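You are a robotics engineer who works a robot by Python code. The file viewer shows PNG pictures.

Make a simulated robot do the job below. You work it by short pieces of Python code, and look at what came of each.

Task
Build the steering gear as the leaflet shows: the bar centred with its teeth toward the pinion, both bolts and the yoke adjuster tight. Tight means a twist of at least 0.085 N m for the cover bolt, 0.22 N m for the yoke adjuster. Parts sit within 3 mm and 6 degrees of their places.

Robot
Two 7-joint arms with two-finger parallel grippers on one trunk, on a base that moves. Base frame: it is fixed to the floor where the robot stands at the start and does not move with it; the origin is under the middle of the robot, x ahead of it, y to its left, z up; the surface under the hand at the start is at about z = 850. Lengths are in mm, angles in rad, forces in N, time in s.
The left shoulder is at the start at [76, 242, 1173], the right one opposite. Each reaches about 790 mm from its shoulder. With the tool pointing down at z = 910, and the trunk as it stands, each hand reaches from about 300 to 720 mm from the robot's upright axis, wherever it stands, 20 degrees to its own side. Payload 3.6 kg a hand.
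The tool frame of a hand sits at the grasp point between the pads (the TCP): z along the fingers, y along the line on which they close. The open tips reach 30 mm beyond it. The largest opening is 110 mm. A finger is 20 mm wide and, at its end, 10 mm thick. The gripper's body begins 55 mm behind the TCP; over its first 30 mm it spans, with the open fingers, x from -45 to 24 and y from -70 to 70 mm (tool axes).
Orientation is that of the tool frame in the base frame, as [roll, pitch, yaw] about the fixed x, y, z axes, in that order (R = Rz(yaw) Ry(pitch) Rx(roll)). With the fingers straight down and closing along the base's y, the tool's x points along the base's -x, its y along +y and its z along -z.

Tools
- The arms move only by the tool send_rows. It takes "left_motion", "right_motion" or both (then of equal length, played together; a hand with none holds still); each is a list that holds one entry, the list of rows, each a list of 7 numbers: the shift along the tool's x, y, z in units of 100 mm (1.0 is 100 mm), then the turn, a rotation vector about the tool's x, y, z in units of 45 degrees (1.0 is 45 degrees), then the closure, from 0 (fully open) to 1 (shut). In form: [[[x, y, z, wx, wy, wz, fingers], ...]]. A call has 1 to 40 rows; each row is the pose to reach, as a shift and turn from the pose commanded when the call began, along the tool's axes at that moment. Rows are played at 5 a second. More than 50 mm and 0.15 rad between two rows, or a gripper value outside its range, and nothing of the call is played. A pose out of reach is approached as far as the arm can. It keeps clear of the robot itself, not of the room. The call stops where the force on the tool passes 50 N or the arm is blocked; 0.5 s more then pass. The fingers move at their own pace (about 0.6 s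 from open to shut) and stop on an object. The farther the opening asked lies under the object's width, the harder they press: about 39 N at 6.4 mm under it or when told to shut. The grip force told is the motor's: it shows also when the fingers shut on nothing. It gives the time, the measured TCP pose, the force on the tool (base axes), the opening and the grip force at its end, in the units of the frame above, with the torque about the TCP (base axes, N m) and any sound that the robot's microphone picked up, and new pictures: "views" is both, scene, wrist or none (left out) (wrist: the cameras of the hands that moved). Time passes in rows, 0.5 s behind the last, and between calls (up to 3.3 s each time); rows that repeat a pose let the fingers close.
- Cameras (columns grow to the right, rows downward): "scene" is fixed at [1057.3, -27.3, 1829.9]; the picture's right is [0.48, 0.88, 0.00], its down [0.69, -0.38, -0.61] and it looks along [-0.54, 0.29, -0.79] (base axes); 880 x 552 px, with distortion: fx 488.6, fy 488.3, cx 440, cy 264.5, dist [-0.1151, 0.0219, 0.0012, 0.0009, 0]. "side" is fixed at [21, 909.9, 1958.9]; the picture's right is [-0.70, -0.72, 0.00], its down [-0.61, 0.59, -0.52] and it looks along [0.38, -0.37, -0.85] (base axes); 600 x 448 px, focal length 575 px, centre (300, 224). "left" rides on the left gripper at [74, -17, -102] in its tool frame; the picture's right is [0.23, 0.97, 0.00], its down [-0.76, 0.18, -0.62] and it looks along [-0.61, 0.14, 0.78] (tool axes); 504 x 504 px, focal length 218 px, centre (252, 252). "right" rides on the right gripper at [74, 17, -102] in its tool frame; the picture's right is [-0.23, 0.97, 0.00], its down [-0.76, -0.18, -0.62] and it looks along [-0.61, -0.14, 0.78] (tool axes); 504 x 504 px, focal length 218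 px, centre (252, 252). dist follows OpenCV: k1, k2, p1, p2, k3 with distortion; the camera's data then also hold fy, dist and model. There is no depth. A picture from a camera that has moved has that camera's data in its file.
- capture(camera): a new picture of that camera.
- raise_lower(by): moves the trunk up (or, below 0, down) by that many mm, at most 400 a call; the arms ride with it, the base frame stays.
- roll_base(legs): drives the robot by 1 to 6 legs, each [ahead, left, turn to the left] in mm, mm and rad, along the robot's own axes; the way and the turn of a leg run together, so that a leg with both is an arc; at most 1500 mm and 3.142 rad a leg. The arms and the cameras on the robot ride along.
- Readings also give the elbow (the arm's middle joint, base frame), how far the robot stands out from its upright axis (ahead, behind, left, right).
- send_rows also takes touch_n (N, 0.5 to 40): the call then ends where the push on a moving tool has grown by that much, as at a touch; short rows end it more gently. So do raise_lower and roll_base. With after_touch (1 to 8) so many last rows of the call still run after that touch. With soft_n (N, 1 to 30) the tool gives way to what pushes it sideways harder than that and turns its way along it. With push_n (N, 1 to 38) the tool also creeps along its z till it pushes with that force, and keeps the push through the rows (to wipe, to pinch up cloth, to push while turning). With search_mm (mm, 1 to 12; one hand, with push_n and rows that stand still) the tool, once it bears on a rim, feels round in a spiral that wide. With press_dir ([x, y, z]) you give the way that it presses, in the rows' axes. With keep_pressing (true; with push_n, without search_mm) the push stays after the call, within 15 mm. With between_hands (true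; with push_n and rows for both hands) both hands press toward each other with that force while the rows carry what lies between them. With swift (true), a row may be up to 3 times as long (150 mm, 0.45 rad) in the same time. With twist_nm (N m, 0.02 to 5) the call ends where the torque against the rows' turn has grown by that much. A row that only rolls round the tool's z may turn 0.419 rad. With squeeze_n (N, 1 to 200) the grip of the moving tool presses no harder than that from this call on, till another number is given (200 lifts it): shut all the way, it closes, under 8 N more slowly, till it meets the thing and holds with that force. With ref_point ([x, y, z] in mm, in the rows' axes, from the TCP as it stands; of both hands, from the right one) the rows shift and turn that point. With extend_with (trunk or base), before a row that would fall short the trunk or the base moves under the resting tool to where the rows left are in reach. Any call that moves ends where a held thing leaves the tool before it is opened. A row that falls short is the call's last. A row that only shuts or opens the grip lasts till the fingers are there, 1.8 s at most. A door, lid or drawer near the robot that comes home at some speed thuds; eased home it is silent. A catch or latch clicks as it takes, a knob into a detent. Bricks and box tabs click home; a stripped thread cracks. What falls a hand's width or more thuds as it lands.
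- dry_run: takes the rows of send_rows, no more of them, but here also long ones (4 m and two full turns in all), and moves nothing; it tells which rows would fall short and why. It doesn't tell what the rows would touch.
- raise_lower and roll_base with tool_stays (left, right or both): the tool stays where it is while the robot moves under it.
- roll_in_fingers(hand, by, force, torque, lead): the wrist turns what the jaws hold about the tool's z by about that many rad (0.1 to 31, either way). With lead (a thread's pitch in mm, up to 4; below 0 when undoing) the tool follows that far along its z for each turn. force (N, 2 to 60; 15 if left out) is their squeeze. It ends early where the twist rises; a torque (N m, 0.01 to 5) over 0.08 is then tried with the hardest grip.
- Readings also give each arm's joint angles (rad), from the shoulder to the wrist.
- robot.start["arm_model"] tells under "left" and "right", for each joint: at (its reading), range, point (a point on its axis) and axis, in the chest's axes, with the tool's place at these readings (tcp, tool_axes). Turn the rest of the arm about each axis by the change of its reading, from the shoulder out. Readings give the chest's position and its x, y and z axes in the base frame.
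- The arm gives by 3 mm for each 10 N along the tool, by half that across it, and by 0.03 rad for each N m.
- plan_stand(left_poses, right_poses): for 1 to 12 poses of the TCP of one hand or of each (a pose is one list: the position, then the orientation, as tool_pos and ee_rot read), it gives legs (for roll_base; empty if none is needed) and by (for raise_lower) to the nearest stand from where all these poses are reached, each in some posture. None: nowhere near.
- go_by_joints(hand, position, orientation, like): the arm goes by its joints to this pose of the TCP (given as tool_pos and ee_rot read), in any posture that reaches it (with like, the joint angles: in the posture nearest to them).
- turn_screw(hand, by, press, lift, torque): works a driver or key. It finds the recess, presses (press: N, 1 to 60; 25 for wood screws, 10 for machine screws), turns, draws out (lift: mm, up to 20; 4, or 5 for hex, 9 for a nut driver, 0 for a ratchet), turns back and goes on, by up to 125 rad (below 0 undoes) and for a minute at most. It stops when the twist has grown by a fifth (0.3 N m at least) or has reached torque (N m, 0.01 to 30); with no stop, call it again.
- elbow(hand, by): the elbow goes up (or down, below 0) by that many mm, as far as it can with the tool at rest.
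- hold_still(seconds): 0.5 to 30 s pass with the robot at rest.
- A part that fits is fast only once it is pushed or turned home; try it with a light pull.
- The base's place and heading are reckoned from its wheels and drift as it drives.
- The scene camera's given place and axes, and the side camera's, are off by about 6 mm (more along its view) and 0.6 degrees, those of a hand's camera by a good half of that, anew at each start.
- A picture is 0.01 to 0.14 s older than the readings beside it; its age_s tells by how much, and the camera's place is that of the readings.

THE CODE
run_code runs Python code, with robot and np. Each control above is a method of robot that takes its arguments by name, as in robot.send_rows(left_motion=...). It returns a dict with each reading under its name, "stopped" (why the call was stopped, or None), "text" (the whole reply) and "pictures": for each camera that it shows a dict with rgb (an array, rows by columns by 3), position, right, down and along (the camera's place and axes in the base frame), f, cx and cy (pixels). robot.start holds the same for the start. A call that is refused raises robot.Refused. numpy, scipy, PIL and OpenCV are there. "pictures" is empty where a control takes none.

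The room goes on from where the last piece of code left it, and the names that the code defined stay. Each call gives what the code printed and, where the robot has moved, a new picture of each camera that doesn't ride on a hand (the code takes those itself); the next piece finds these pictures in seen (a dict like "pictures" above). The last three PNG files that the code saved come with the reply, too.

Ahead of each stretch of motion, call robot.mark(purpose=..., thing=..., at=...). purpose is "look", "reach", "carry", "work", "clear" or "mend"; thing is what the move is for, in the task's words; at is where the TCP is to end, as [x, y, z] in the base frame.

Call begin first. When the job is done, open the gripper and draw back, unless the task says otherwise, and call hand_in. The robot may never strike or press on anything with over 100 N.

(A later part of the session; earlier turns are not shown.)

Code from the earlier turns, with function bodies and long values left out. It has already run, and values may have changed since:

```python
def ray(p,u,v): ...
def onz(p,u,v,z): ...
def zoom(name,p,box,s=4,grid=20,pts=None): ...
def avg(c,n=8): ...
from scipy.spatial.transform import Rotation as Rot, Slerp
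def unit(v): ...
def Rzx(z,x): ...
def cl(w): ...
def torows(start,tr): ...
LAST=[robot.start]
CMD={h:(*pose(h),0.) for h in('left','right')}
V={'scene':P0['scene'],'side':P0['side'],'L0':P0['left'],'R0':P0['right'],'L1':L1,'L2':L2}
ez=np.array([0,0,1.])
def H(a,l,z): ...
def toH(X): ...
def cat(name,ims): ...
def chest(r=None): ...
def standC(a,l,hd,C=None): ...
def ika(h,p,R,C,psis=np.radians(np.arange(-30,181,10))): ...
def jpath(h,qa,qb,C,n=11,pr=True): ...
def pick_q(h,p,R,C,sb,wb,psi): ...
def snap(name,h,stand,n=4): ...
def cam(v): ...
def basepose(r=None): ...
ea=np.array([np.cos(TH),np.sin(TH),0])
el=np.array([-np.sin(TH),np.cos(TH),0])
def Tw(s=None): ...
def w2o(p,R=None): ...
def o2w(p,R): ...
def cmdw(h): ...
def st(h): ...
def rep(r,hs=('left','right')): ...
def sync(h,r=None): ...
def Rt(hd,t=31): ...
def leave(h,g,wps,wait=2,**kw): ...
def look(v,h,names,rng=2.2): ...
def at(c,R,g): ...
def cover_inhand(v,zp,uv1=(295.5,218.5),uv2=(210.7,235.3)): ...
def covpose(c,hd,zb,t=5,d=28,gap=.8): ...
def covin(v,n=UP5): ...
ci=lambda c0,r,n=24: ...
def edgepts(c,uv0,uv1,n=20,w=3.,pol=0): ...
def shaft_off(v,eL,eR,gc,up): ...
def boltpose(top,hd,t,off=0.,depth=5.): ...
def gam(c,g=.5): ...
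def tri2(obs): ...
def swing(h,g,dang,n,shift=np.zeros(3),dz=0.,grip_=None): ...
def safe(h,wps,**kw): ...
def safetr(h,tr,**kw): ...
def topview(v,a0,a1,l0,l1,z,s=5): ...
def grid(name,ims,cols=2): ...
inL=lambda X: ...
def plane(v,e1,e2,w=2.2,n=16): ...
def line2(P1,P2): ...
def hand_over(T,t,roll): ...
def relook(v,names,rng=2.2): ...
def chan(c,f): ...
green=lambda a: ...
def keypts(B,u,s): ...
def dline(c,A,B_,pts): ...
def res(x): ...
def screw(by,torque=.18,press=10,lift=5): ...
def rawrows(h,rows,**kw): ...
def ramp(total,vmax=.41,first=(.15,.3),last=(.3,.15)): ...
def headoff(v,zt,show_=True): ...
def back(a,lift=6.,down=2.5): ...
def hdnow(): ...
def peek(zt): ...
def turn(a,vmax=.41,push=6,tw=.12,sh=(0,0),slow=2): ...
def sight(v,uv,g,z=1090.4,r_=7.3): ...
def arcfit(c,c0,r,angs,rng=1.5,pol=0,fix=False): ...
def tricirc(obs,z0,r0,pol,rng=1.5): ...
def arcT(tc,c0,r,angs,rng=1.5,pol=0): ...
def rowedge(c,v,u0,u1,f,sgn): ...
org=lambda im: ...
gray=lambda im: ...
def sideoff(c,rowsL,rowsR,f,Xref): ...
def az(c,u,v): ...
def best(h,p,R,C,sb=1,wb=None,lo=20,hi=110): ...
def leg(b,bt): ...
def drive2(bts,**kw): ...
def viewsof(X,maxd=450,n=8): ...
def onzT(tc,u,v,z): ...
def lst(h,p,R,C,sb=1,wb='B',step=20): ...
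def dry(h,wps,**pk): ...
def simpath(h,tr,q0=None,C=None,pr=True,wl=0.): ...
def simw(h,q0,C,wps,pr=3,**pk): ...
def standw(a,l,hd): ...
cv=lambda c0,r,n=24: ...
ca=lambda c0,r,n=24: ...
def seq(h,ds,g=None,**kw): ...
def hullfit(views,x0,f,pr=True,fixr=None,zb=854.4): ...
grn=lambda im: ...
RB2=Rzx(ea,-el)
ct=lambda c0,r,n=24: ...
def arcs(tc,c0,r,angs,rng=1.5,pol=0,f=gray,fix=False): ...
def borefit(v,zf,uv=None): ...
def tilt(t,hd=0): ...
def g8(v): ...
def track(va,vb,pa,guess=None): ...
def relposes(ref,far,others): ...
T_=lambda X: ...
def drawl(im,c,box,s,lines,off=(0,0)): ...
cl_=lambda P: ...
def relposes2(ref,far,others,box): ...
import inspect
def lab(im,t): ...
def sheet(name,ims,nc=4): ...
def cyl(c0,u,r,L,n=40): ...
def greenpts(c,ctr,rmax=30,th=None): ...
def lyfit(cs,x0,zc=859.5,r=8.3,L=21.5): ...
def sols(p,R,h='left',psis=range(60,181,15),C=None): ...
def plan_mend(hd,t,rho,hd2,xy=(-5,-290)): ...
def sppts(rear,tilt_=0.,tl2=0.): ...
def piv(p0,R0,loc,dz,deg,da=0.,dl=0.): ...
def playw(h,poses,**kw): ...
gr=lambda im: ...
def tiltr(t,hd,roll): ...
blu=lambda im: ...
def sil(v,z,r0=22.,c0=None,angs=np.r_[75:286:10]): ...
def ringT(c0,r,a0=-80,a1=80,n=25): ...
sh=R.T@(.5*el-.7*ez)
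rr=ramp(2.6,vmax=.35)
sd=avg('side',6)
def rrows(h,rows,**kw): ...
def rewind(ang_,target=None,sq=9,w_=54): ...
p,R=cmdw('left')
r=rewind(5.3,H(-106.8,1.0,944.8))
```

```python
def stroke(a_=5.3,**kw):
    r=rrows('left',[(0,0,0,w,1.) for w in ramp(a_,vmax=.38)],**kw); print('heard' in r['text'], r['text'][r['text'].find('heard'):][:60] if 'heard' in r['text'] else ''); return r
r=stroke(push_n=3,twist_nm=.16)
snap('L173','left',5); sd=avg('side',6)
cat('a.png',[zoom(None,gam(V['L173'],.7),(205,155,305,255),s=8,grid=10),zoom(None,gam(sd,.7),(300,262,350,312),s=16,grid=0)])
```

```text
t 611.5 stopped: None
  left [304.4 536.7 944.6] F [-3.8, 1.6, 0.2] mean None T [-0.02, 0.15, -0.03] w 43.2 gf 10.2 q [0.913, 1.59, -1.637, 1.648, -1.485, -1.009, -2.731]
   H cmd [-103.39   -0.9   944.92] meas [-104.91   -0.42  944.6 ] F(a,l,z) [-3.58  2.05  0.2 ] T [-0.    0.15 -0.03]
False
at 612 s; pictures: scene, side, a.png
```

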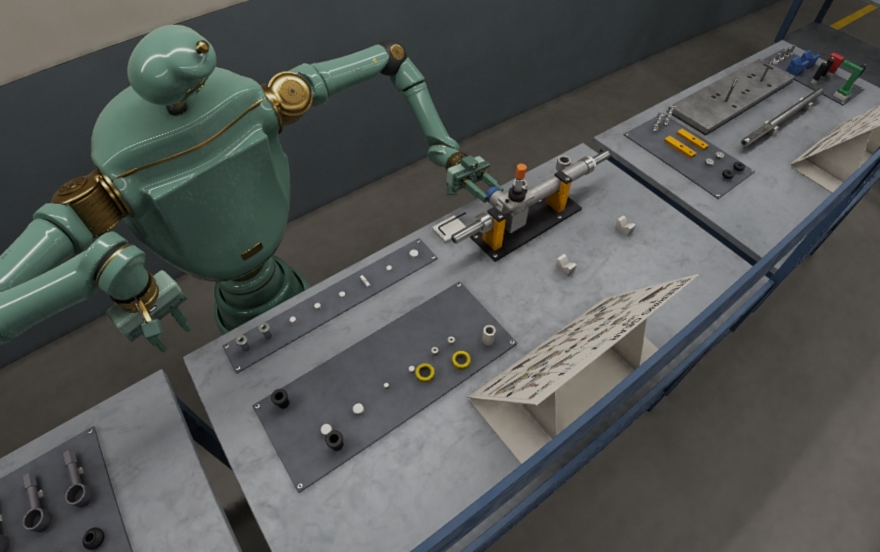

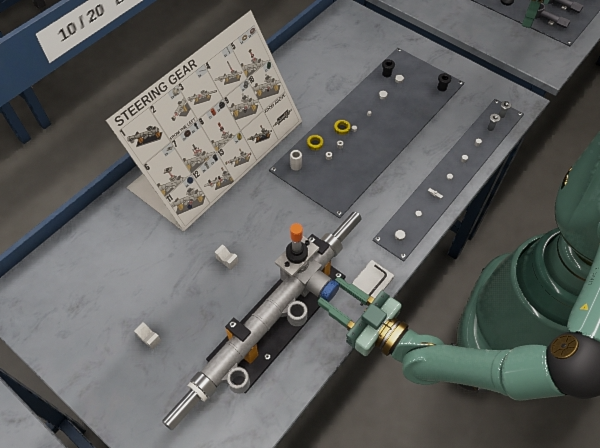

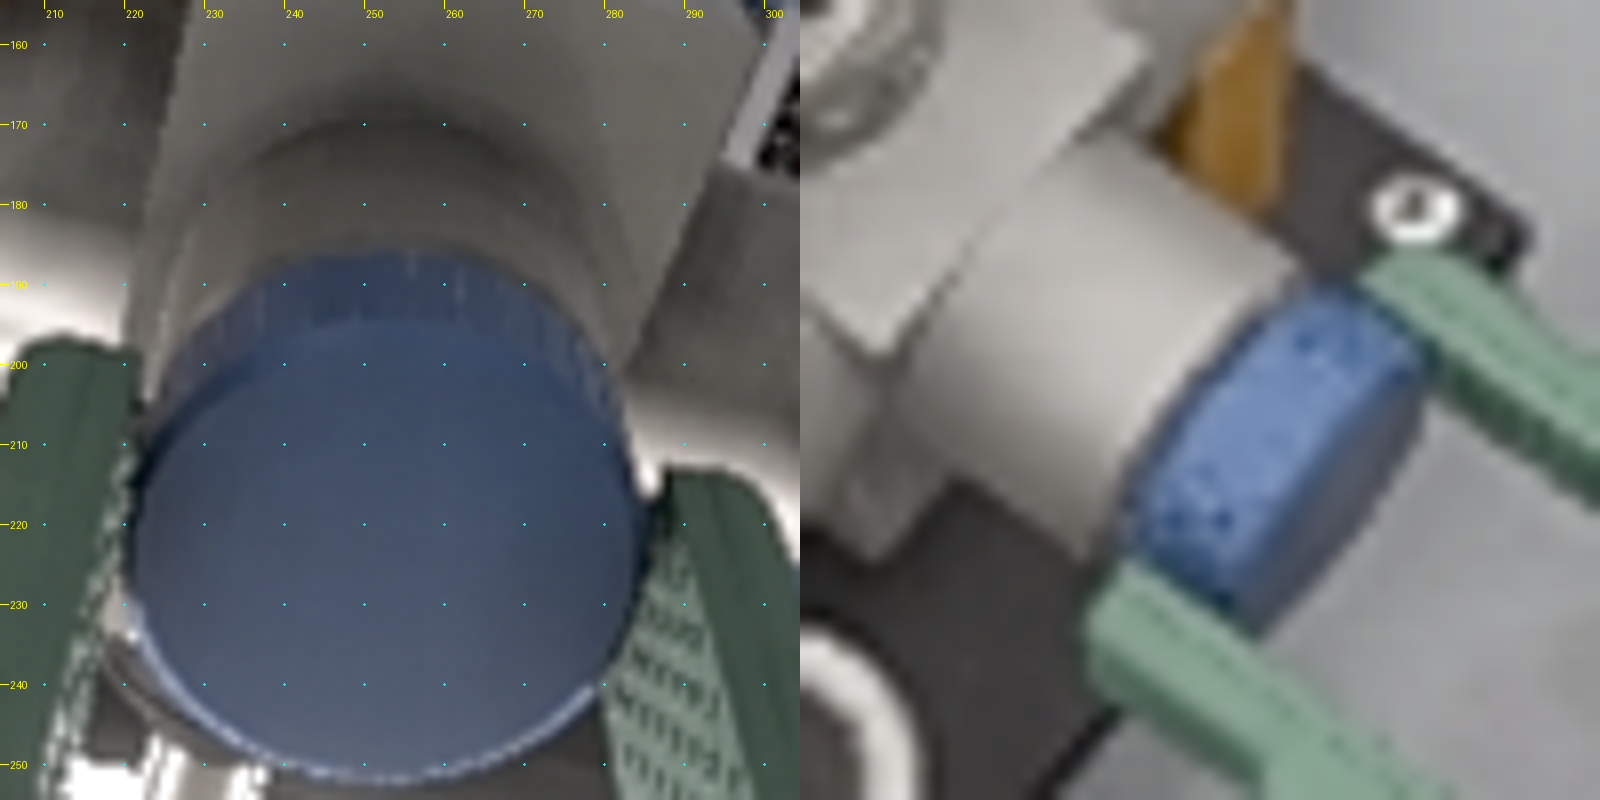

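```python
r=rewind(5.3,H(-104.8,.6,944.8),sq=7)
r=rrows('left',[(0,0,0,w,1.) for w in ramp(5.3,vmax=.28,first=(.12,.22),last=(.2,.1))],push_n=2.5,twist_nm=.14)
print('heard' in r['text'])
snap('L174','left',5); sd=avg('side',6)
cat('a.png',[zoom(None,gam(V['L174'],.7),(205,155,305,255),s=8,grid=10),zoom(None,gam(sd,.7),(300,262,350,312),s=16,grid=0)])
```

```text
t 617.2 stopped: None
  left [304.1 537.  944.5] F [1.1, -3.2, 0.6] mean [0.98, -2.36, 0.4] T [0.02, 0.11, -0.09] w 43.0 gf 8.1 q [0.723, 1.59, -1.452, 1.644, -1.484, -1.018, 2.581]
   H cmd [-104.8    0.6  944.8] meas [-105.18   -0.09  944.5 ] F(a,l,z) [ 0.7  -3.31  0.6 ] T [ 0.03  0.11 -0.09]
t 621.9 stopped: None
  left [306.4 537.6 945.4] F [-1.7, -4.6, 0.0] mean None T [-0.02, 0.1, -0.13] w 42.8 gf 7.8 q [0.567, 1.581, -1.293, 1.634, -1.487, -1.019, -2.716]
   H cmd [-101.9     0.8   945.65] meas [-102.83    0.29  945.4 ] F(a,l,z) [-2.24 -4.36  0.  ] T [-0.01  0.1  -0.13]
False
at 622 s; pictures: scene, side, a.png
```

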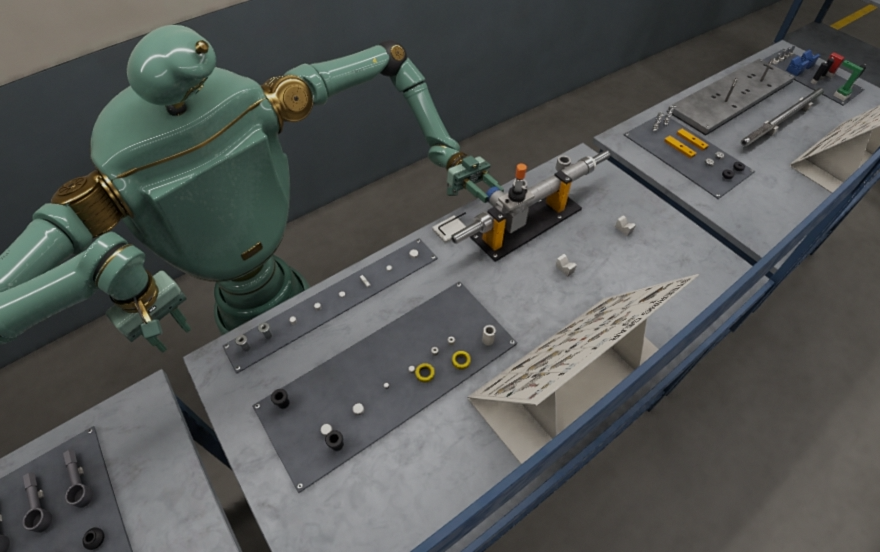

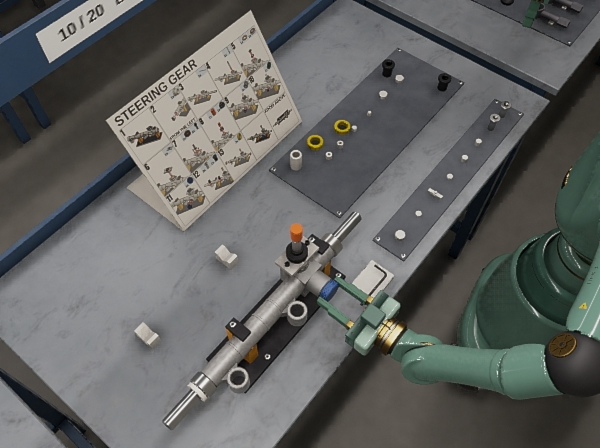

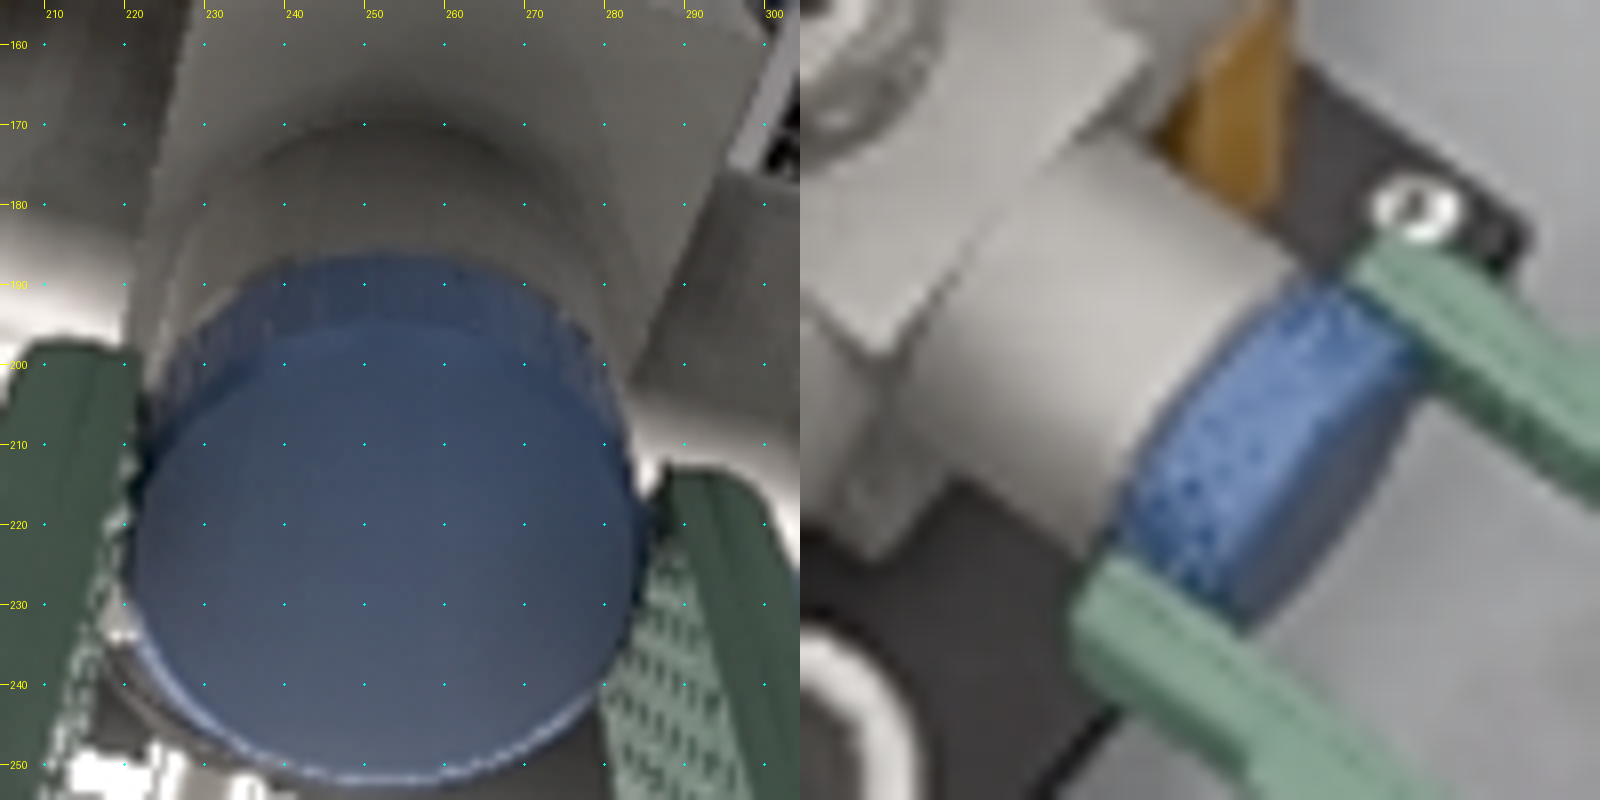

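```python
r=rewind(3.6,H(-103.4,.2,945.),sq=10)
r=rrows('left',[(0,0,0,w,1.) for w in np.cumsum([.06]+[.1]*34)],push_n=2,twist_nm=.14)
print('heard' in r['text'])
def twist(n=3):
    p,R=cmdw('left'); T_=[np.array(LAST[0]['left_torque'])]; return T_
snap('L175','left',5); sd=avg('side',6)
cat('a.png',[zoom(None,gam(V['L175'],.7),(205,155,305,255),s=8,grid=10),zoom(None,gam(sd,.7),(300,262,350,312),s=16,grid=0)])
```

```text
t 627.0 stopped: None
  left [306.  537.7 945.7] F [0.9, 2.1, 2.5] mean [0.57, 2.32, 1.52] T [0.04, -0.03, 0.03] w 42.7 gf 10.6 q [0.483, 1.581, -1.213, 1.637, -1.475, -1.028, 0.878]
   H cmd [-103.4    0.2  945. ] meas [-103.22    0.42  945.7 ] F(a,l,z) [1.15 1.98 2.5 ] T [ 0.04 -0.03  0.03]
t 633.5 stopped: stopped in row 30 (left hand): the torque grew by the amount asked; the commanded pose is now the measured one
  left [306.9 537.6 946. ] F [0.1, 1.2, 0.6] mean None T [0.12, -0.03, -0.05] w 42.8 gf 10.7 q [0.424, 1.581, -1.148, 1.635, -1.485, -1.014, -1.953]
   H cmd [-102.23    0.34  945.41] meas [-102.33    0.24  946.  ] F(a,l,z) [0.24 1.18 0.6 ] T [ 0.12 -0.04 -0.05]
False
at 634 s; pictures: scene, side, a.png
```

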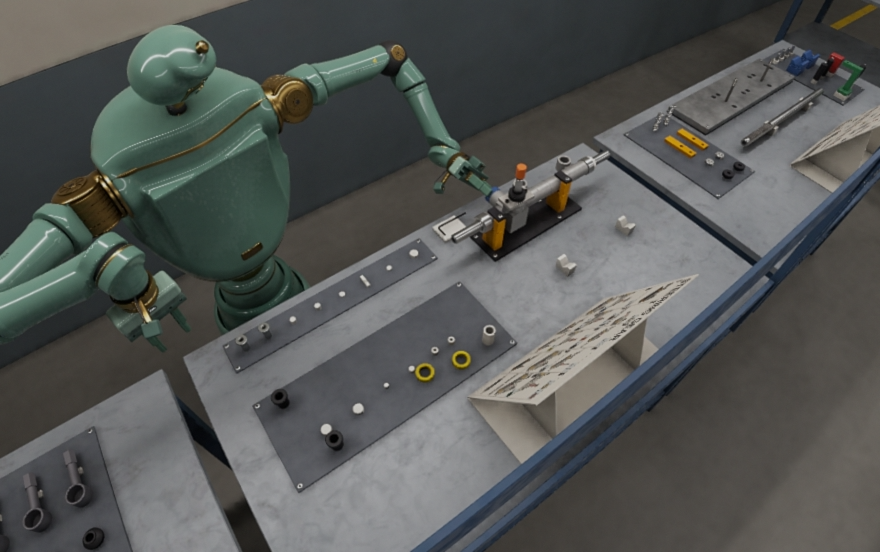

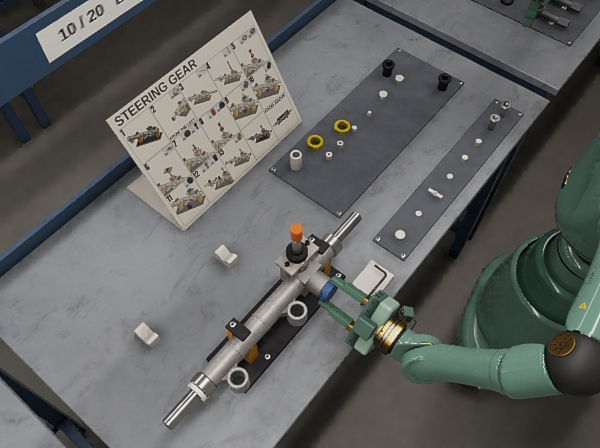

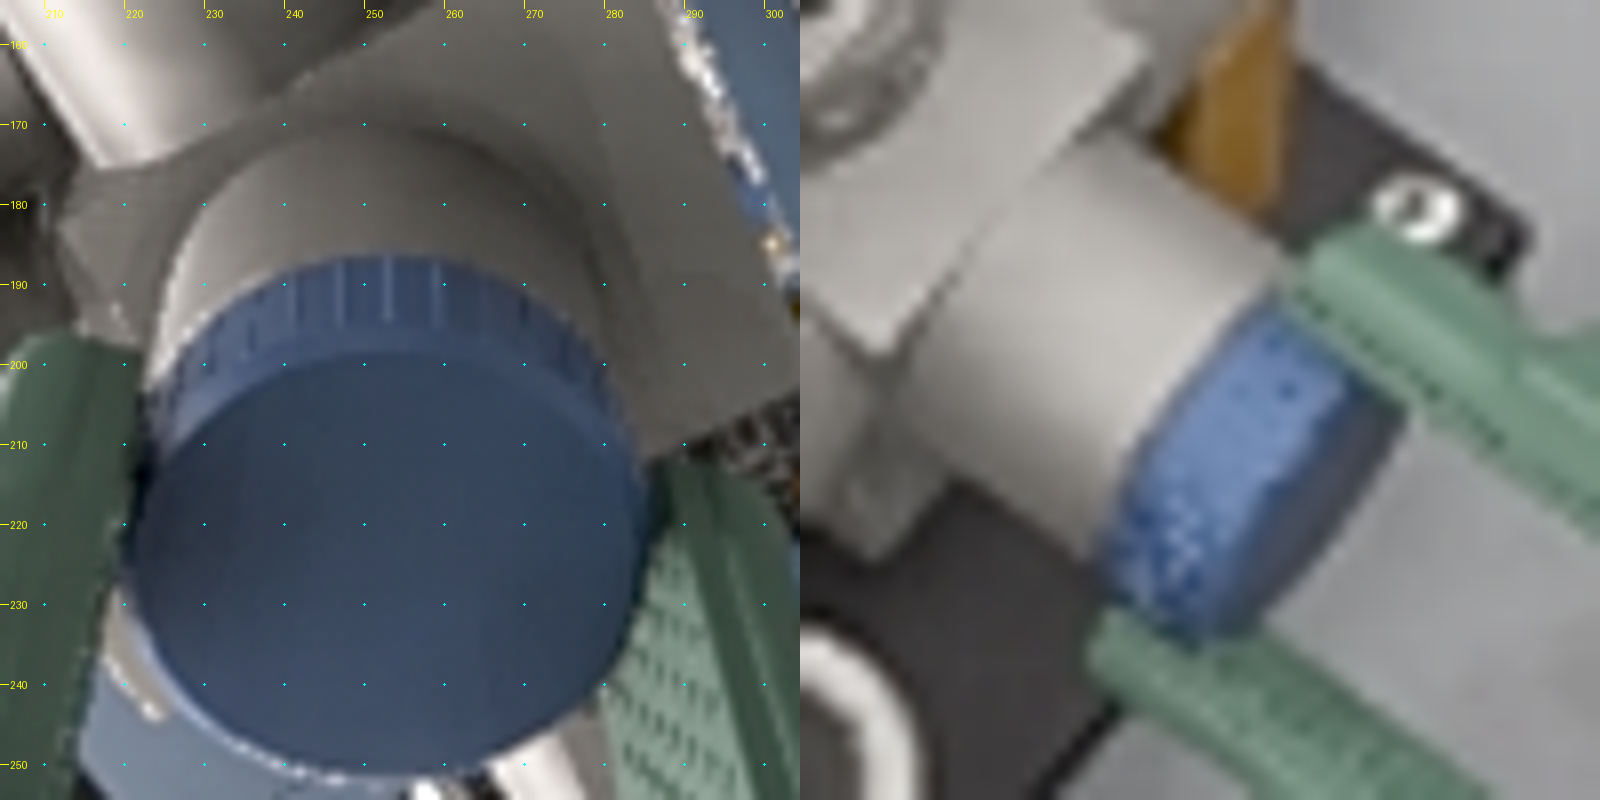

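```python
def Ta(r): 
    return float(np.array(r['left_torque'])@(Tw()[0].T@ea))
tot=0; log=[]
step=.015
for i in range(8):
    r=rrows('left',[(0,0,0,step*.5,1.),(0,0,0,step,1.)],squeeze_n=25); tot+=step; t_=Ta(r); log.append((round(tot,3),round(t_,3)))
    if 'heard' in r['text']: print(r['text'][-150:]); break
    if t_<-.30: break
    if i>=1:
        k=max((log[-2][1]-log[-1][1])/step,1.5); step=float(np.clip((.36+t_)/k*.8,.004,.06))
print(log)
```

```text
t 634.1 stopped: None
  left [306.9 537.6 945.9] F [-0.5, -0.3, 3.1] mean None T [-0.17, 0.13, 0.06] w 42.5 gf 21.9 q [0.424, 1.58, -1.148, 1.634, -1.485, -1.018, -1.955]
   H cmd [-102.23    0.34  945.41] meas [-102.33    0.24  945.9 ] F(a,l,z) [-0.53 -0.24  3.1 ] T [-0.15  0.15  0.06]
t 634.8 stopped: None
  left [306.9 537.5 946. ] F [0.2, 2.5, 2.5] mean None T [-0.18, -0.12, -0.01] w 42.5 gf 22.6 q [0.424, 1.581, -1.148, 1.635, -1.482, -1.016, -1.972]
   H cmd [-102.23    0.34  945.41] meas [-102.34    0.14  946.  ] F(a,l,z) [0.5  2.46 2.5 ] T [-0.19 -0.1  -0.01]
t 635.5 stopped: None
  left [306.9 537.5 945.9] F [0.4, 3.0, 2.0] mean None T [-0.26, -0.04, -0.02] w 42.5 gf 21.8 q [0.422, 1.58, -1.148, 1.637, -1.478, -1.019, -2.032]
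   H cmd [-102.23    0.34  945.41] meas [-102.34    0.14  945.9 ] F(a,l,z) [0.76 2.93 2.  ] T [-0.26 -0.01 -0.02]
t 636.2 stopped: None
  left [306.9 537.5 945.9] F [0.8, 2.7, 2.6] mean None T [-0.29, -0.09, 0.0] w 42.5 gf 22.6 q [0.422, 1.581, -1.147, 1.637, -1.48, -1.018, -2.084]
   H cmd [-102.23    0.34  945.41] meas [-102.34    0.14  945.9 ] F(a,l,z) [1.12 2.58 2.6 ] T [-0.3  -0.05  0.  ]
t 636.9 stopped: None
  left [306.9 537.5 945.9] F [-2.0, 4.2, 0.5] mean None T [-0.32, -0.06, -0.02] w 42.5 gf 22.0 q [0.421, 1.581, -1.147, 1.639, -1.478, -1.016, -2.121]
   H cmd [-102.23    0.34  945.41] meas [-102.34    0.14  945.9 ] F(a,l,z) [-1.48  4.41  0.5 ] T [-0.32 -0.02 -0.02]
[(0.015, -0.157), (0.03, -0.191), (0.09, -0.263), (0.142, -0.297), (0.175, -0.324)]
at 637 s; pictures: scene, side
```

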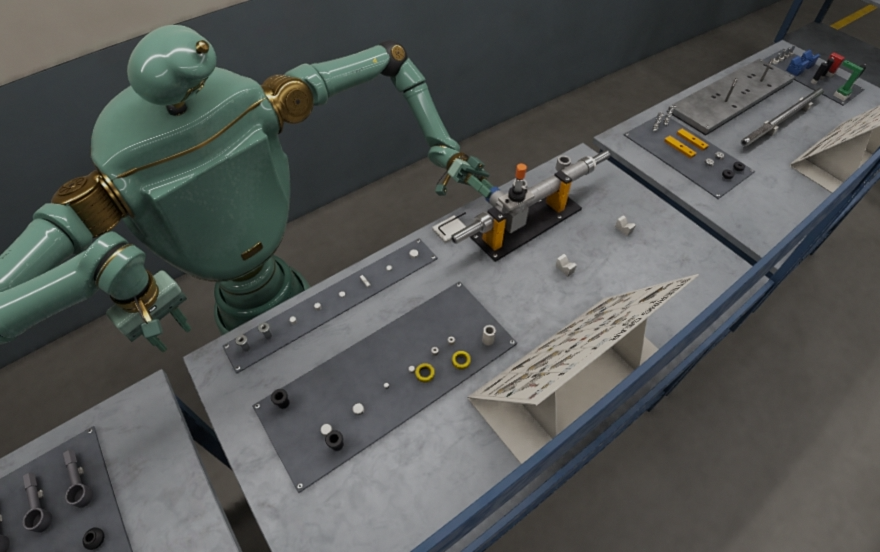

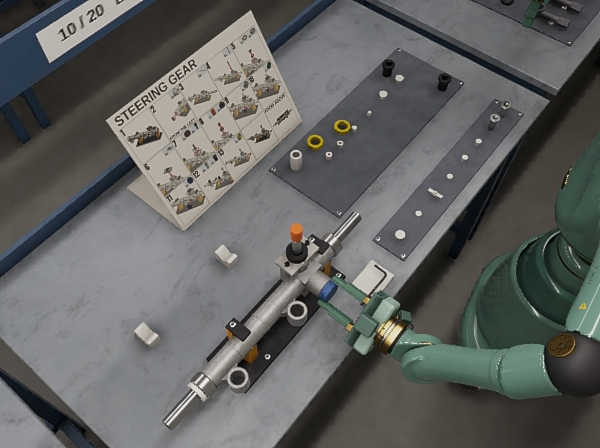

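```python
r=rrows('left',[(0,0,0,.03,1.),(0,0,0,.06,1.)]); print(Ta(r),'heard' in r['text'])
snap('L176','left',5); sd=avg('side',8); sc=avg('scene',8)
cat('a.png',[zoom(None,gam(V['L176'],.7),(205,155,305,255),s=8,grid=10),zoom(None,gam(sd,.7),(300,262,350,312),s=16,grid=0)])
print(basepose(), toH(o2w(np.r_[basepose()[:2],0],np.eye(3))[0]))
```

```text
t 637.5 stopped: None
  left [306.9 537.4 946. ] F [-0.1, 3.0, 0.3] mean None T [-0.34, -0.12, -0.04] w 42.5 gf 22.1 q [0.421, 1.583, -1.145, 1.641, -1.478, -1.014, -2.175]
   H cmd [-102.23    0.34  945.41] meas [-102.35    0.04  946.  ] F(a,l,z) [0.26 2.99 0.3 ] T [-0.35 -0.08 -0.04]
-0.35008267578200586 False
[   4.6  -100.4     0.28] [-465.42 -605.24    0.  ]
at 637 s; pictures: scene, side, a.png
```

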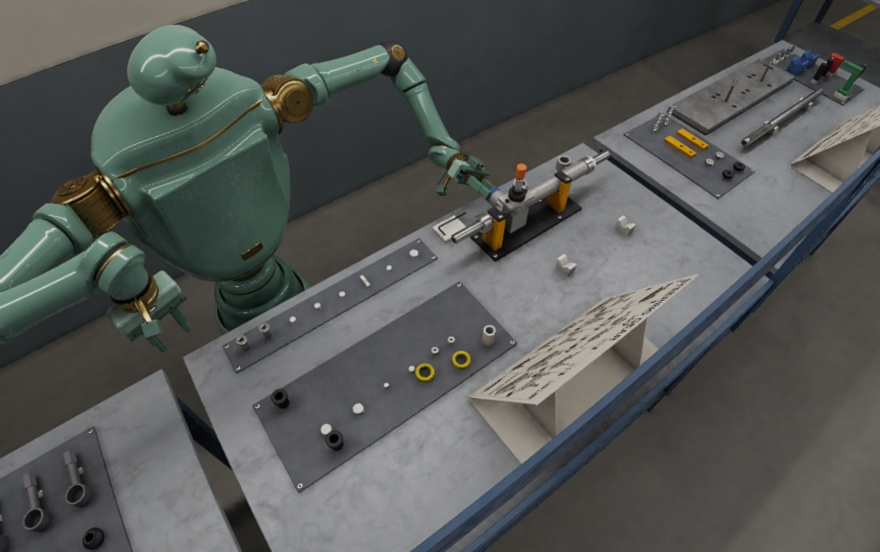

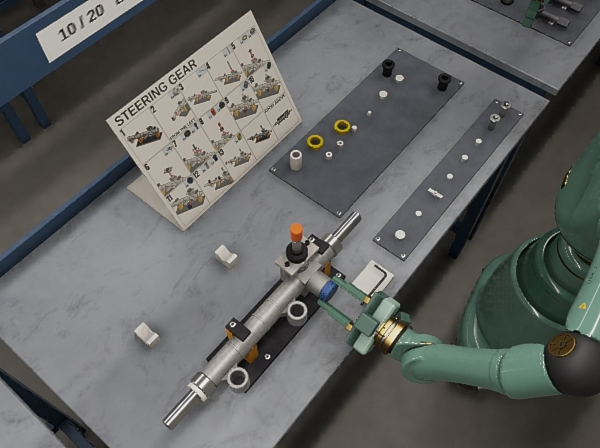

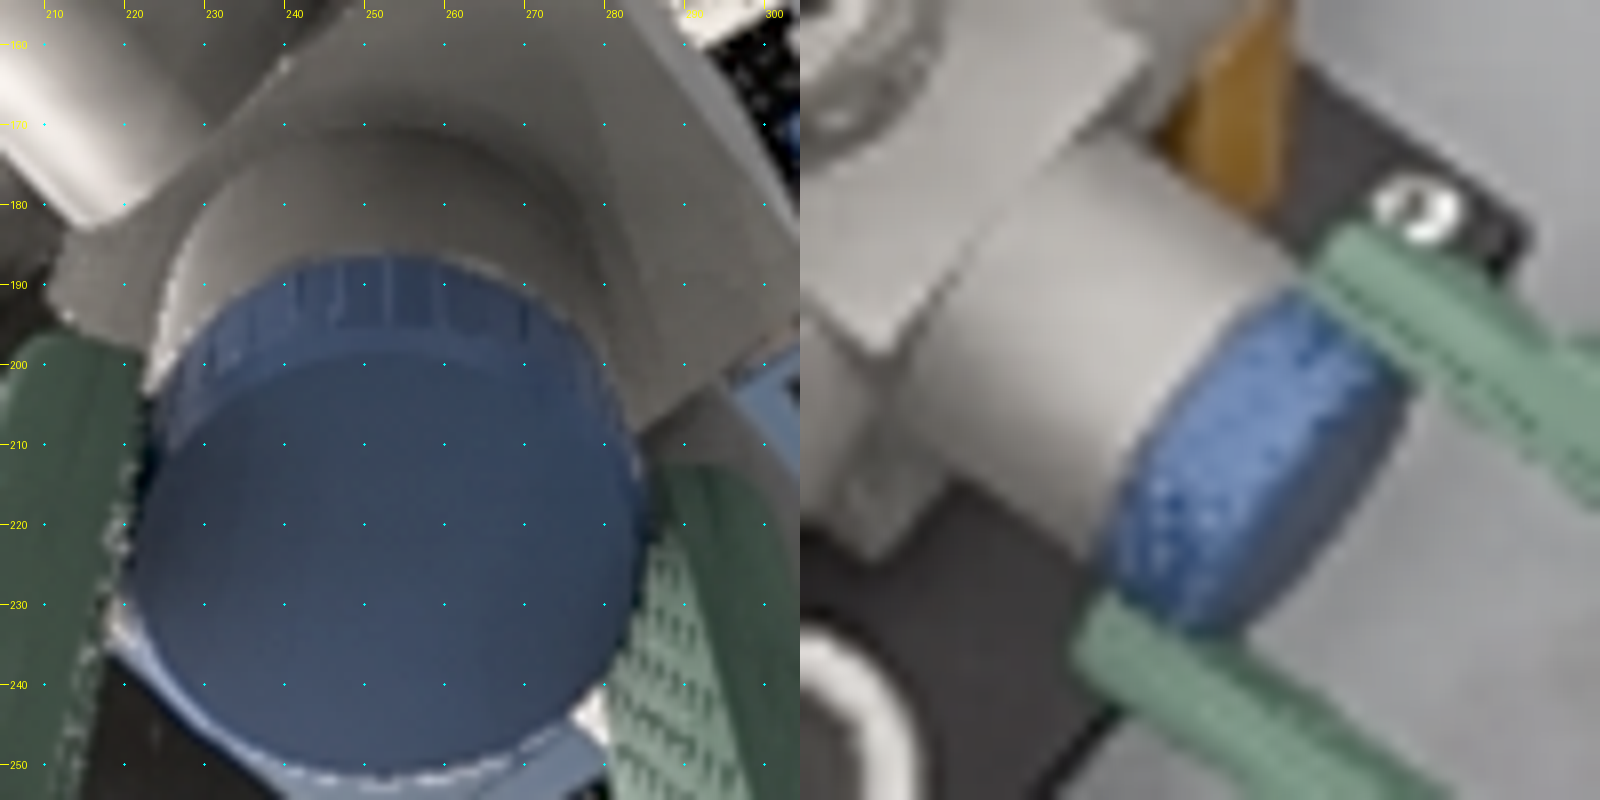

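```python
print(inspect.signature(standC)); 
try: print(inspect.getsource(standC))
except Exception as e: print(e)
print(LAST[0]['text'][-900:])
def reach(h,p,R,C):
    po,Ro=w2o(p,R); xs=ika(h,po,Ro,C,np.radians(np.arange(40,141,20)))
    xs=[x for x in xs if x[4]>0]
    return None if not xs else max(xs,key=lambda x:x[4])
T12={'bb1':H(71,-686.5,918),'bb2':H(211.6,-636.8,918),'bb2u':H(211.6,-636.8,950),'sl1':H(-97,-699,920),'sl2':H(-97,-644.3,920),'e1':H(-60.6,75,1035),'e2':H(-60.6,238.4,1035),'e2d':H(-60.6,238.4,990)}
for a_ in (-440,):
  for l_ in (-440,-480,-520):
    for hd in (-15,-22,-30):
        C=standC(a_,l_,hd); out=[]
        for k,p in T12.items():
            x=reach('left',p,Rt(0,0),C); out.append('%s %s'%(k,'--' if x is None else '%.2f'%x[3][3]))
        print(a_,l_,hd,' '.join(out))
```

```text
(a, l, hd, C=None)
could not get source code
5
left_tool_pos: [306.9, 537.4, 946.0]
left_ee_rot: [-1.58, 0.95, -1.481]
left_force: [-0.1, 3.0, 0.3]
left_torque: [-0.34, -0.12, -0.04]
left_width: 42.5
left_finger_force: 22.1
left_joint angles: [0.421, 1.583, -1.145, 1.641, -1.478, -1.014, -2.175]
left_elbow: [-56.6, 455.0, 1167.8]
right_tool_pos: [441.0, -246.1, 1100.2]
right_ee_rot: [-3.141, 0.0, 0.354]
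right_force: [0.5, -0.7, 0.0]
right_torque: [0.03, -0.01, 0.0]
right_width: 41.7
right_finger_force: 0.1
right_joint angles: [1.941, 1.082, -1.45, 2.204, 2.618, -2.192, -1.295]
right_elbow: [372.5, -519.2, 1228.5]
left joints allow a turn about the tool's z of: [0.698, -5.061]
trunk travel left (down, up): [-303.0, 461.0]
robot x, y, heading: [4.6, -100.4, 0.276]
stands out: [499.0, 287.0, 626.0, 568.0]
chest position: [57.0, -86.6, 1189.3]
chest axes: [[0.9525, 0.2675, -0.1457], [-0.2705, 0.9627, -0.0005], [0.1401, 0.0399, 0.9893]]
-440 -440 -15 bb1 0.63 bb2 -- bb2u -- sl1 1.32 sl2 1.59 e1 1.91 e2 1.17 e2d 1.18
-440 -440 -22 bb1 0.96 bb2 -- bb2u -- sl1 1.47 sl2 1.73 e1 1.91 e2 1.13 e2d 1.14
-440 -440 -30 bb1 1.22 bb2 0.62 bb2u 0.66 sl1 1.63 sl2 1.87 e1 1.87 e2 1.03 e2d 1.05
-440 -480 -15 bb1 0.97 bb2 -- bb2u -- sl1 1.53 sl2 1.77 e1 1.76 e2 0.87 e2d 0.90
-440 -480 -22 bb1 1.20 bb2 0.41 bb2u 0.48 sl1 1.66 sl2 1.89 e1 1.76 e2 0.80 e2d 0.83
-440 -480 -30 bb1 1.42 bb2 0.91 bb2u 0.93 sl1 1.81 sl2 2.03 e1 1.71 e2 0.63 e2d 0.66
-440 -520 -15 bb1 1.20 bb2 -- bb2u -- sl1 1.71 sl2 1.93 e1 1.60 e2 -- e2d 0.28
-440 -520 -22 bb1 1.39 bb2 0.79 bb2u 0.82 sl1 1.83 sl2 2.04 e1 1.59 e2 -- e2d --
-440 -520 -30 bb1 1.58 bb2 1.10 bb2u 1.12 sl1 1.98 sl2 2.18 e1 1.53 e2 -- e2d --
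at 637 s; pictures: none, as the robot has not moved
```

```python
C=standC(-440,-470,-29)
for k,p in T12.items():
    x=reach('left',p,Rt(0,0),C); print(k,None if x is None else (x[0],x[1],x[2],x[3].round(2)))
print('ring right')
for tl in (0,20,35,45):
    z_=el*np.cos(np.radians(tl))-ez*np.sin(np.radians(tl)); x_=np.cross(ea,z_)
    for l_ in (-195,-100):
        p=H(-18.9,l_,945)-25*z_
        xs=[x for x in ika('left',*w2o(p,Rzx(z_,x_)),C,np.radians(np.arange(40,161,15))) if x[4]>0 and x[2]=='B']
        print(tl,l_,[(x[0],x[1],x[3].round(2)) for x in sorted(xs,key=lambda x:-x[4])[:2]])
```

```text
bb1 (80, 1, 'A', array([ 1.51,  0.26, -1.45,  1.35,  1.98, -1.93, -0.96]))
bb2 (80, 1, 'A', array([ 1.55,  0.24, -1.41,  0.8 ,  1.96, -1.86, -1.51]))
bb2u (80, 1, 'A', array([ 1.6 ,  0.25, -1.4 ,  0.83,  2.02, -1.94, -1.46]))
sl1 (80, 1, 'A', array([ 1.5 ,  0.13, -1.53,  1.75,  2.  , -1.98, -0.39]))
sl2 (80, 1, 'A', array([ 1.48,  0.28, -1.53,  1.97,  2.  , -2.  , -0.32]))
e1 (80, 2, 'A', array([ 1.79,  2.41, -1.4 ,  1.76,  2.36, -2.23, -2.51]))
e2 (100, 2, 'B', array([ 1.43,  2.1 , -1.45,  0.78, -2.  ,  1.93, -1.46]))
e2d (140, 2, 'B', array([ 1.05,  2.07, -1.78,  0.81, -1.18,  1.5 , -1.39]))
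ring right
0 -195 []
0 -100 [(160, 2, array([-1.12,  2.42,  0.06,  2.19, -2.57,  2.39,  2.59]))]
20 -195 [(130, 2, array([-1.05,  2.3 ,  0.46,  2.32, -2.62,  2.57,  2.43])), (145, 2, array([-0.94,  2.52,  0.26,  2.32, -2.23,  2.13,  2.73]))]
20 -100 [(145, 2, array([-0.73,  2.18, -0.05,  2.37, -2.68,  2.28,  2.5 ])), (160, 2, array([-0.76,  2.42, -0.14,  2.37, -2.39,  1.9 ,  2.77]))]
35 -195 [(130, 2, array([-0.75,  2.21,  0.3 ,  2.43, -2.42,  2.21,  2.57])), (145, 2, array([-0.68,  2.44,  0.13,  2.43, -2.15,  1.83,  2.78]))]
35 -100 [(130, 2, array([-0.15,  1.96, -0.38,  2.46, -2.79,  2.25,  2.27])), (145, 2, array([-0.33,  2.19, -0.34,  2.46, -2.51,  1.89,  2.56]))]
45 -195 [(115, 2, array([-0.62,  1.92,  0.33,  2.49, -2.65,  2.39,  2.31])), (130, 2, array([-0.5 ,  2.15,  0.12,  2.49, -2.33,  1.98,  2.59]))]
45 -100 [(130, 2, array([ 0.2 ,  2.02, -0.67,  2.48, -2.6 ,  1.96,  2.3 ])), (145, 2, array([-0.07,  2.22, -0.55,  2.48, -2.39,  1.64,  2.54]))]
at 637 s; pictures: none, as the robot has not moved
```

```python
cs=cam('sd') if 'sd' in V else None
for nm,uv,z in (('botL',(182.5,229),852),('botR',(301.5,121.5),852)): print(nm,toH(onz(cs,*uv,z)).round())
cc=cam('sc')
def tri2(c1,uv1,c2,uv2):
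    A=np.zeros((3,3));b=np.zeros(3)
    for c_,uv in ((c1,uv1),(c2,uv2)):
        o_,d_=ray(c_,*uv); d_=unit(d_); M_=np.eye(3)-np.outer(d_,d_); A+=M_; b+=M_@o_
    return np.linalg.solve(A,b)
print('topR',toH(tri2(cs,(250.5,10.5),cc,(556,396))).round(),'botR',toH(tri2(cs,(301.5,121.5),cc,(471,399))).round())
p,R=cmdw('left'); print(np.degrees(Rot.from_matrix(RB2.T@R).as_rotvec()))
g=cl(56)
wA=[(p-28*ea,R,g),(H(-142,-30,970),tiltr(88,0,38),g),(H(-105,-130,1035),tiltr(64,-14,-15),cl(50)),(H(20,-260,1020),tiltr(18,-4,-75),cl(46)),(H(60,-300,1010),tiltr(0,0,-100),cl(46))]
tr=leave('left',g,wA,wait=2,v=36,w=.135,blend=20); print(len(tr),robot.dry_run(left_motion=[torows(CMD['left'],tr)])['text'])
```

```text
botL [290.  51. 852.]
botR [ 284. -365.  852.]
topR [ 436. -347. 1124.] botR [ 289. -363.  849.]
[-0.16  0.36 55.55]
30 left hand would fall short: row 30 (row 30: joint 1, 2 at its end (1 is at the shoulder); short by 4.0 mm and 0.017 rad; another posture of the arm reaches the last pose; with extend_with the robot looks for a place from which the rows are in reach)
at 637 s; pictures: scene, side
```

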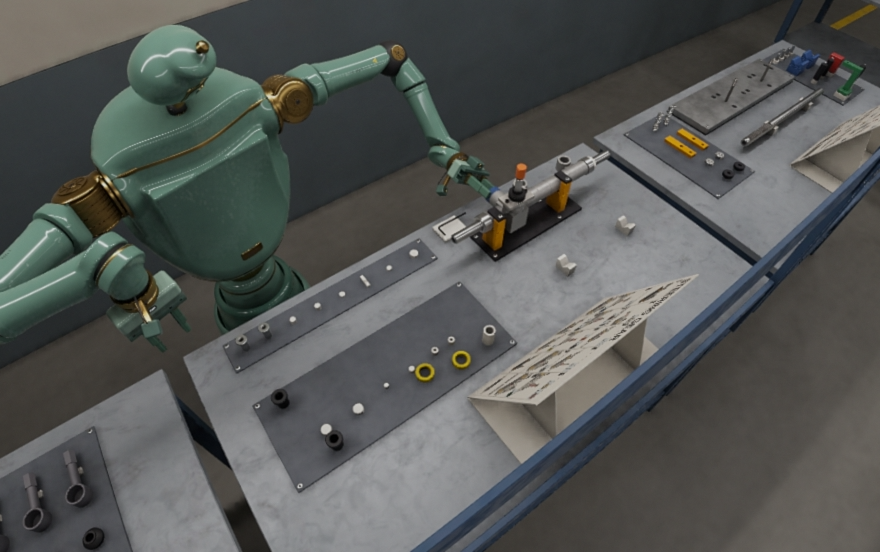

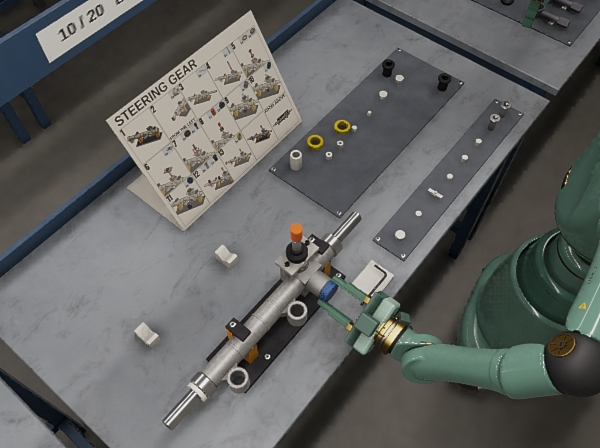

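```python
C=chest(); q0=np.array(LAST[0]['left_joint angles'])
wR=[(p-28*ea,R,g),(H(-150,-25,985),tiltr(86,0,45),cl(50))]
tr=leave('left',g,wR,wait=2,v=30,w=.135,blend=15); print(len(tr),robot.dry_run(left_motion=[torows(CMD['left'],tr)])['text'])
qa=simpath('left',tr,q0,C,pr=False)[-1]; print(qa)
pt_,Rt_=w2o(H(60,-300,1020),Rt(10,0))
for psi in (80,95):
    qb=pick_q('left',pt_,Rt_,C,1,'B',psi); print(psi,qb); print(jpath('left',qa,qb,C))
```

```text
7 every row is in reach
[ 0.38  1.84 -1.23  1.92 -1.33 -1.09 -2.07]
80 [ 1.63  0.59 -1.36  1.39 -2.41  2.13  0.05]
   0.0 tcpH [-147.  -25.  985.] z [ 0.99  0.1  -0.07] wrist [-336.  -21.  998.] dev 0
   0.1 tcpH [-115.  -39.  941.] z [ 0.98  0.07 -0.21] wrist [-301.  -30.  981.] dev 50
   0.2 tcpH [-82. -63. 904.] z [ 0.94  0.01 -0.35] wrist [-259.  -43.  971.] dev 92
   0.3 tcpH [-49. -92. 876.] z [ 0.87 -0.06 -0.49] wrist [-212.  -60.  969.] dev 126
   0.4 tcpH [ -19. -124.  860.] z [ 0.78 -0.13 -0.61] wrist [-163.  -82.  976.] dev 147
   0.5 tcpH [   8. -156.  856.] z [ 0.67 -0.18 -0.72] wrist [-113. -108.  993.] dev 156
   0.6 tcpH [  31. -187.  864.] z [ 0.53 -0.19 -0.82] wrist [ -66. -138. 1021.] dev 152
   0.7 tcpH [  48. -215.  886.] z [ 0.4  -0.17 -0.9 ] wrist [ -23. -174. 1058.] dev 133
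   0.8 tcpH [  59. -243.  921.] z [ 0.26 -0.13 -0.96] wrist [  13. -214. 1103.] dev 101
   0.9 tcpH [  62. -272.  966.] z [ 0.12 -0.06 -0.99] wrist [  40. -258. 1154.] dev 56
   1.0 tcpH [  57. -305. 1020.] z [ 0. -0. -1.] wrist [  57. -305. 1210.] dev 0
(np.float64(156.1592957672992), np.float64(855.6370839928948))
95 [ 1.83  0.6  -1.67  1.39 -2.07  1.88  0.18]
   0.0 tcpH [-147.  -25.  985.] z [ 0.99  0.1  -0.07] wrist [-336.  -21.  998.] dev 0
   0.1 tcpH [-118.  -35.  940.] z [ 0.98  0.09 -0.2 ] wrist [-304.  -30.  979.] dev 50
   0.2 tcpH [-86. -58. 902.] z [ 0.94  0.03 -0.34] wrist [-265.  -43.  966.] dev 94
   0.3 tcpH [-53. -91. 873.] z [ 0.89 -0.05 -0.46] wrist [-218.  -61.  961.] dev 128
   0.4 tcpH [ -21. -129.  857.] z [ 0.8  -0.14 -0.58] wrist [-168.  -83.  967.] dev 149
   0.5 tcpH [   8. -168.  853.] z [ 0.69 -0.22 -0.69] wrist [-117. -110.  984.] dev 157
   0.6 tcpH [  30. -205.  862.] z [ 0.55 -0.27 -0.79] wrist [ -68. -141. 1012.] dev 152
   0.7 tcpH [  47. -236.  884.] z [ 0.41 -0.26 -0.87] wrist [ -24. -177. 1050.] dev 133
   0.8 tcpH [  57. -262.  919.] z [ 0.26 -0.21 -0.94] wrist [  13. -216. 1098.] dev 101
   0.9 tcpH [  61. -284.  964.] z [ 0.12 -0.12 -0.99] wrist [  41. -259. 1152.] dev 56
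   1.0 tcpH [  57. -305. 1020.] z [ 0. -0. -1.] wrist [  57. -305. 1210.] dev 0
(np.float64(157.45584954938806), np.float64(852.9329978143891))
at 637 s; pictures: scene, side
```

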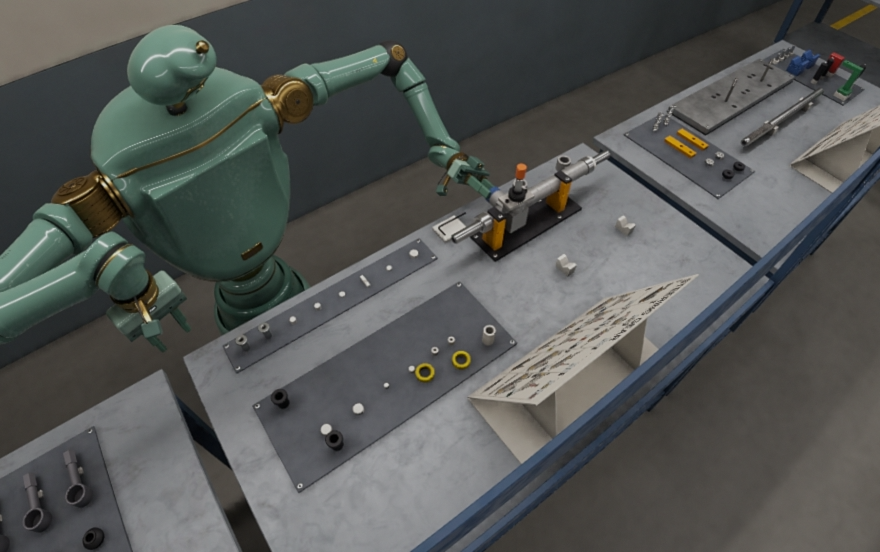

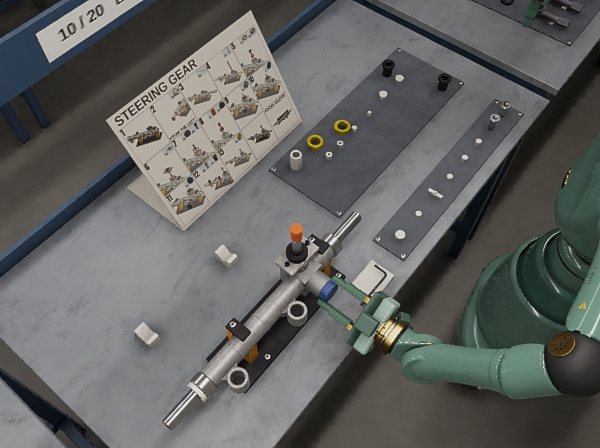

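```python
ext=[(H(0,-480,960),Rt(10,0),cl(46))]
for nm,wA in {'low':[(p-22*ea,R,g),(H(-128,-40,950),tiltr(88,0,38),g),(H(-112,-150,965),tiltr(66,-16,-15),cl(50)),(H(-20,-270,975),tiltr(22,-6,-75),cl(46)),(H(60,-300,1000),tiltr(0,0,-100),cl(46))],
              'mid':[(p-22*ea,R,g),(H(-128,-40,950),tiltr(88,0,38),g),(H(-112,-150,990),tiltr(70,-16,-15),cl(50)),(H(-10,-270,990),tiltr(30,-6,-75),cl(46)),(H(60,-300,1000),tiltr(0,0,-100),cl(46))],
              'flat':[(p-22*ea,R,g),(H(-128,-40,945),tiltr(89,0,38),g),(H(-112,-190,950),tiltr(80,-12,-15),cl(50)),(H(-20,-280,965),tiltr(45,-14,-65),cl(46)),(H(60,-300,1000),tiltr(0,0,-100),cl(46))]}.items():
    tr=leave('left',g,wA+ext,wait=2,v=38,w=.14,blend=20); k=int(np.ceil(len(tr)/40)); print(nm,len(tr),robot.dry_run(left_motion=[torows(CMD['left'],tr[::-1][::k][::-1])])['text'][:200])
    qs=np.array(simpath('left',tr,q0,C,pr=False)); print(qs[::4].round(2))
```

```text
low 34 left hand would fall short: row 28, 29, 30, 31, 32, 33, 34 (row 28: joint 1, 2 at its end (1 is at the shoulder); short by 5.0 mm and 0.035 rad; another posture of the arm reaches the last pose; with 
[[ 0.42  1.58 -1.15  1.64 -1.48 -1.02 -2.19]
 [ 0.38  1.66 -1.2   1.79 -1.37 -1.09 -2.09]
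 [ 0.4   1.77 -1.14  2.06 -1.3  -0.75 -1.89]
 [ 0.42  1.79 -1.    2.18 -1.4  -0.33 -1.5 ]
 [-0.39  2.05 -0.08  2.33  0.13 -0.57 -2.05]
 [-0.54  2.57  0.13  2.21  0.8  -0.4  -1.78]
 [-0.65  3.48 -0.31  1.83  0.86  0.66 -1.3 ]
 [-0.82  3.71 -0.49  1.49  0.57  1.18 -0.76]
 [-0.69  4.04 -0.32  1.63  0.77  1.14 -0.61]]
mid 34 left hand would fall short: row 28, 29, 30, 31, 32, 33, 34 (row 28: joint 1, 2 at its end (1 is at the shoulder); short by 4.0 mm and 0.035 rad; another posture of the arm reaches the last pose; with 
[[ 0.42  1.58 -1.15  1.64 -1.48 -1.02 -2.19]
 [ 0.38  1.66 -1.2   1.79 -1.37 -1.09 -2.09]
 [ 0.4   1.79 -1.13  2.07 -1.32 -0.78 -1.83]
 [ 0.43  1.84 -0.98  2.21 -1.38 -0.41 -1.43]
 [-0.33  2.03 -0.09  2.35  0.08 -0.59 -1.97]
 [-0.52  2.51  0.18  2.22  0.73 -0.46 -1.67]
 [-0.62  3.46 -0.28  1.83  0.88  0.6  -1.27]
 [-0.81  3.69 -0.48  1.48  0.55  1.17 -0.74]
 [-0.68  4.02 -0.3   1.63  0.76  1.13 -0.59]]
flat 35 every row is in reach
[[ 0.42  1.58 -1.15  1.64 -1.48 -1.02 -2.19]
 [ 0.38  1.65 -1.2   1.77 -1.37 -1.11 -2.08]
 [ 0.39  1.68 -1.19  2.04 -1.27 -0.94 -1.88]
 [ 0.43  1.62 -1.14  2.23 -1.14 -0.73 -1.71]
 [ 0.67  1.44 -1.01  2.35  0.3  -0.71 -2.56]
 [ 1.    1.13 -1.02  2.2   1.18 -1.24 -2.5 ]
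 [ 1.32  0.84 -1.14  1.89  1.69 -1.84 -1.97]
 [ 1.56  0.58 -1.32  1.42  2.14 -2.12 -1.6 ]
 [ 1.54  0.39 -1.42  1.62  2.09 -2.03 -1.25]]
at 637 s; pictures: scene, side
```

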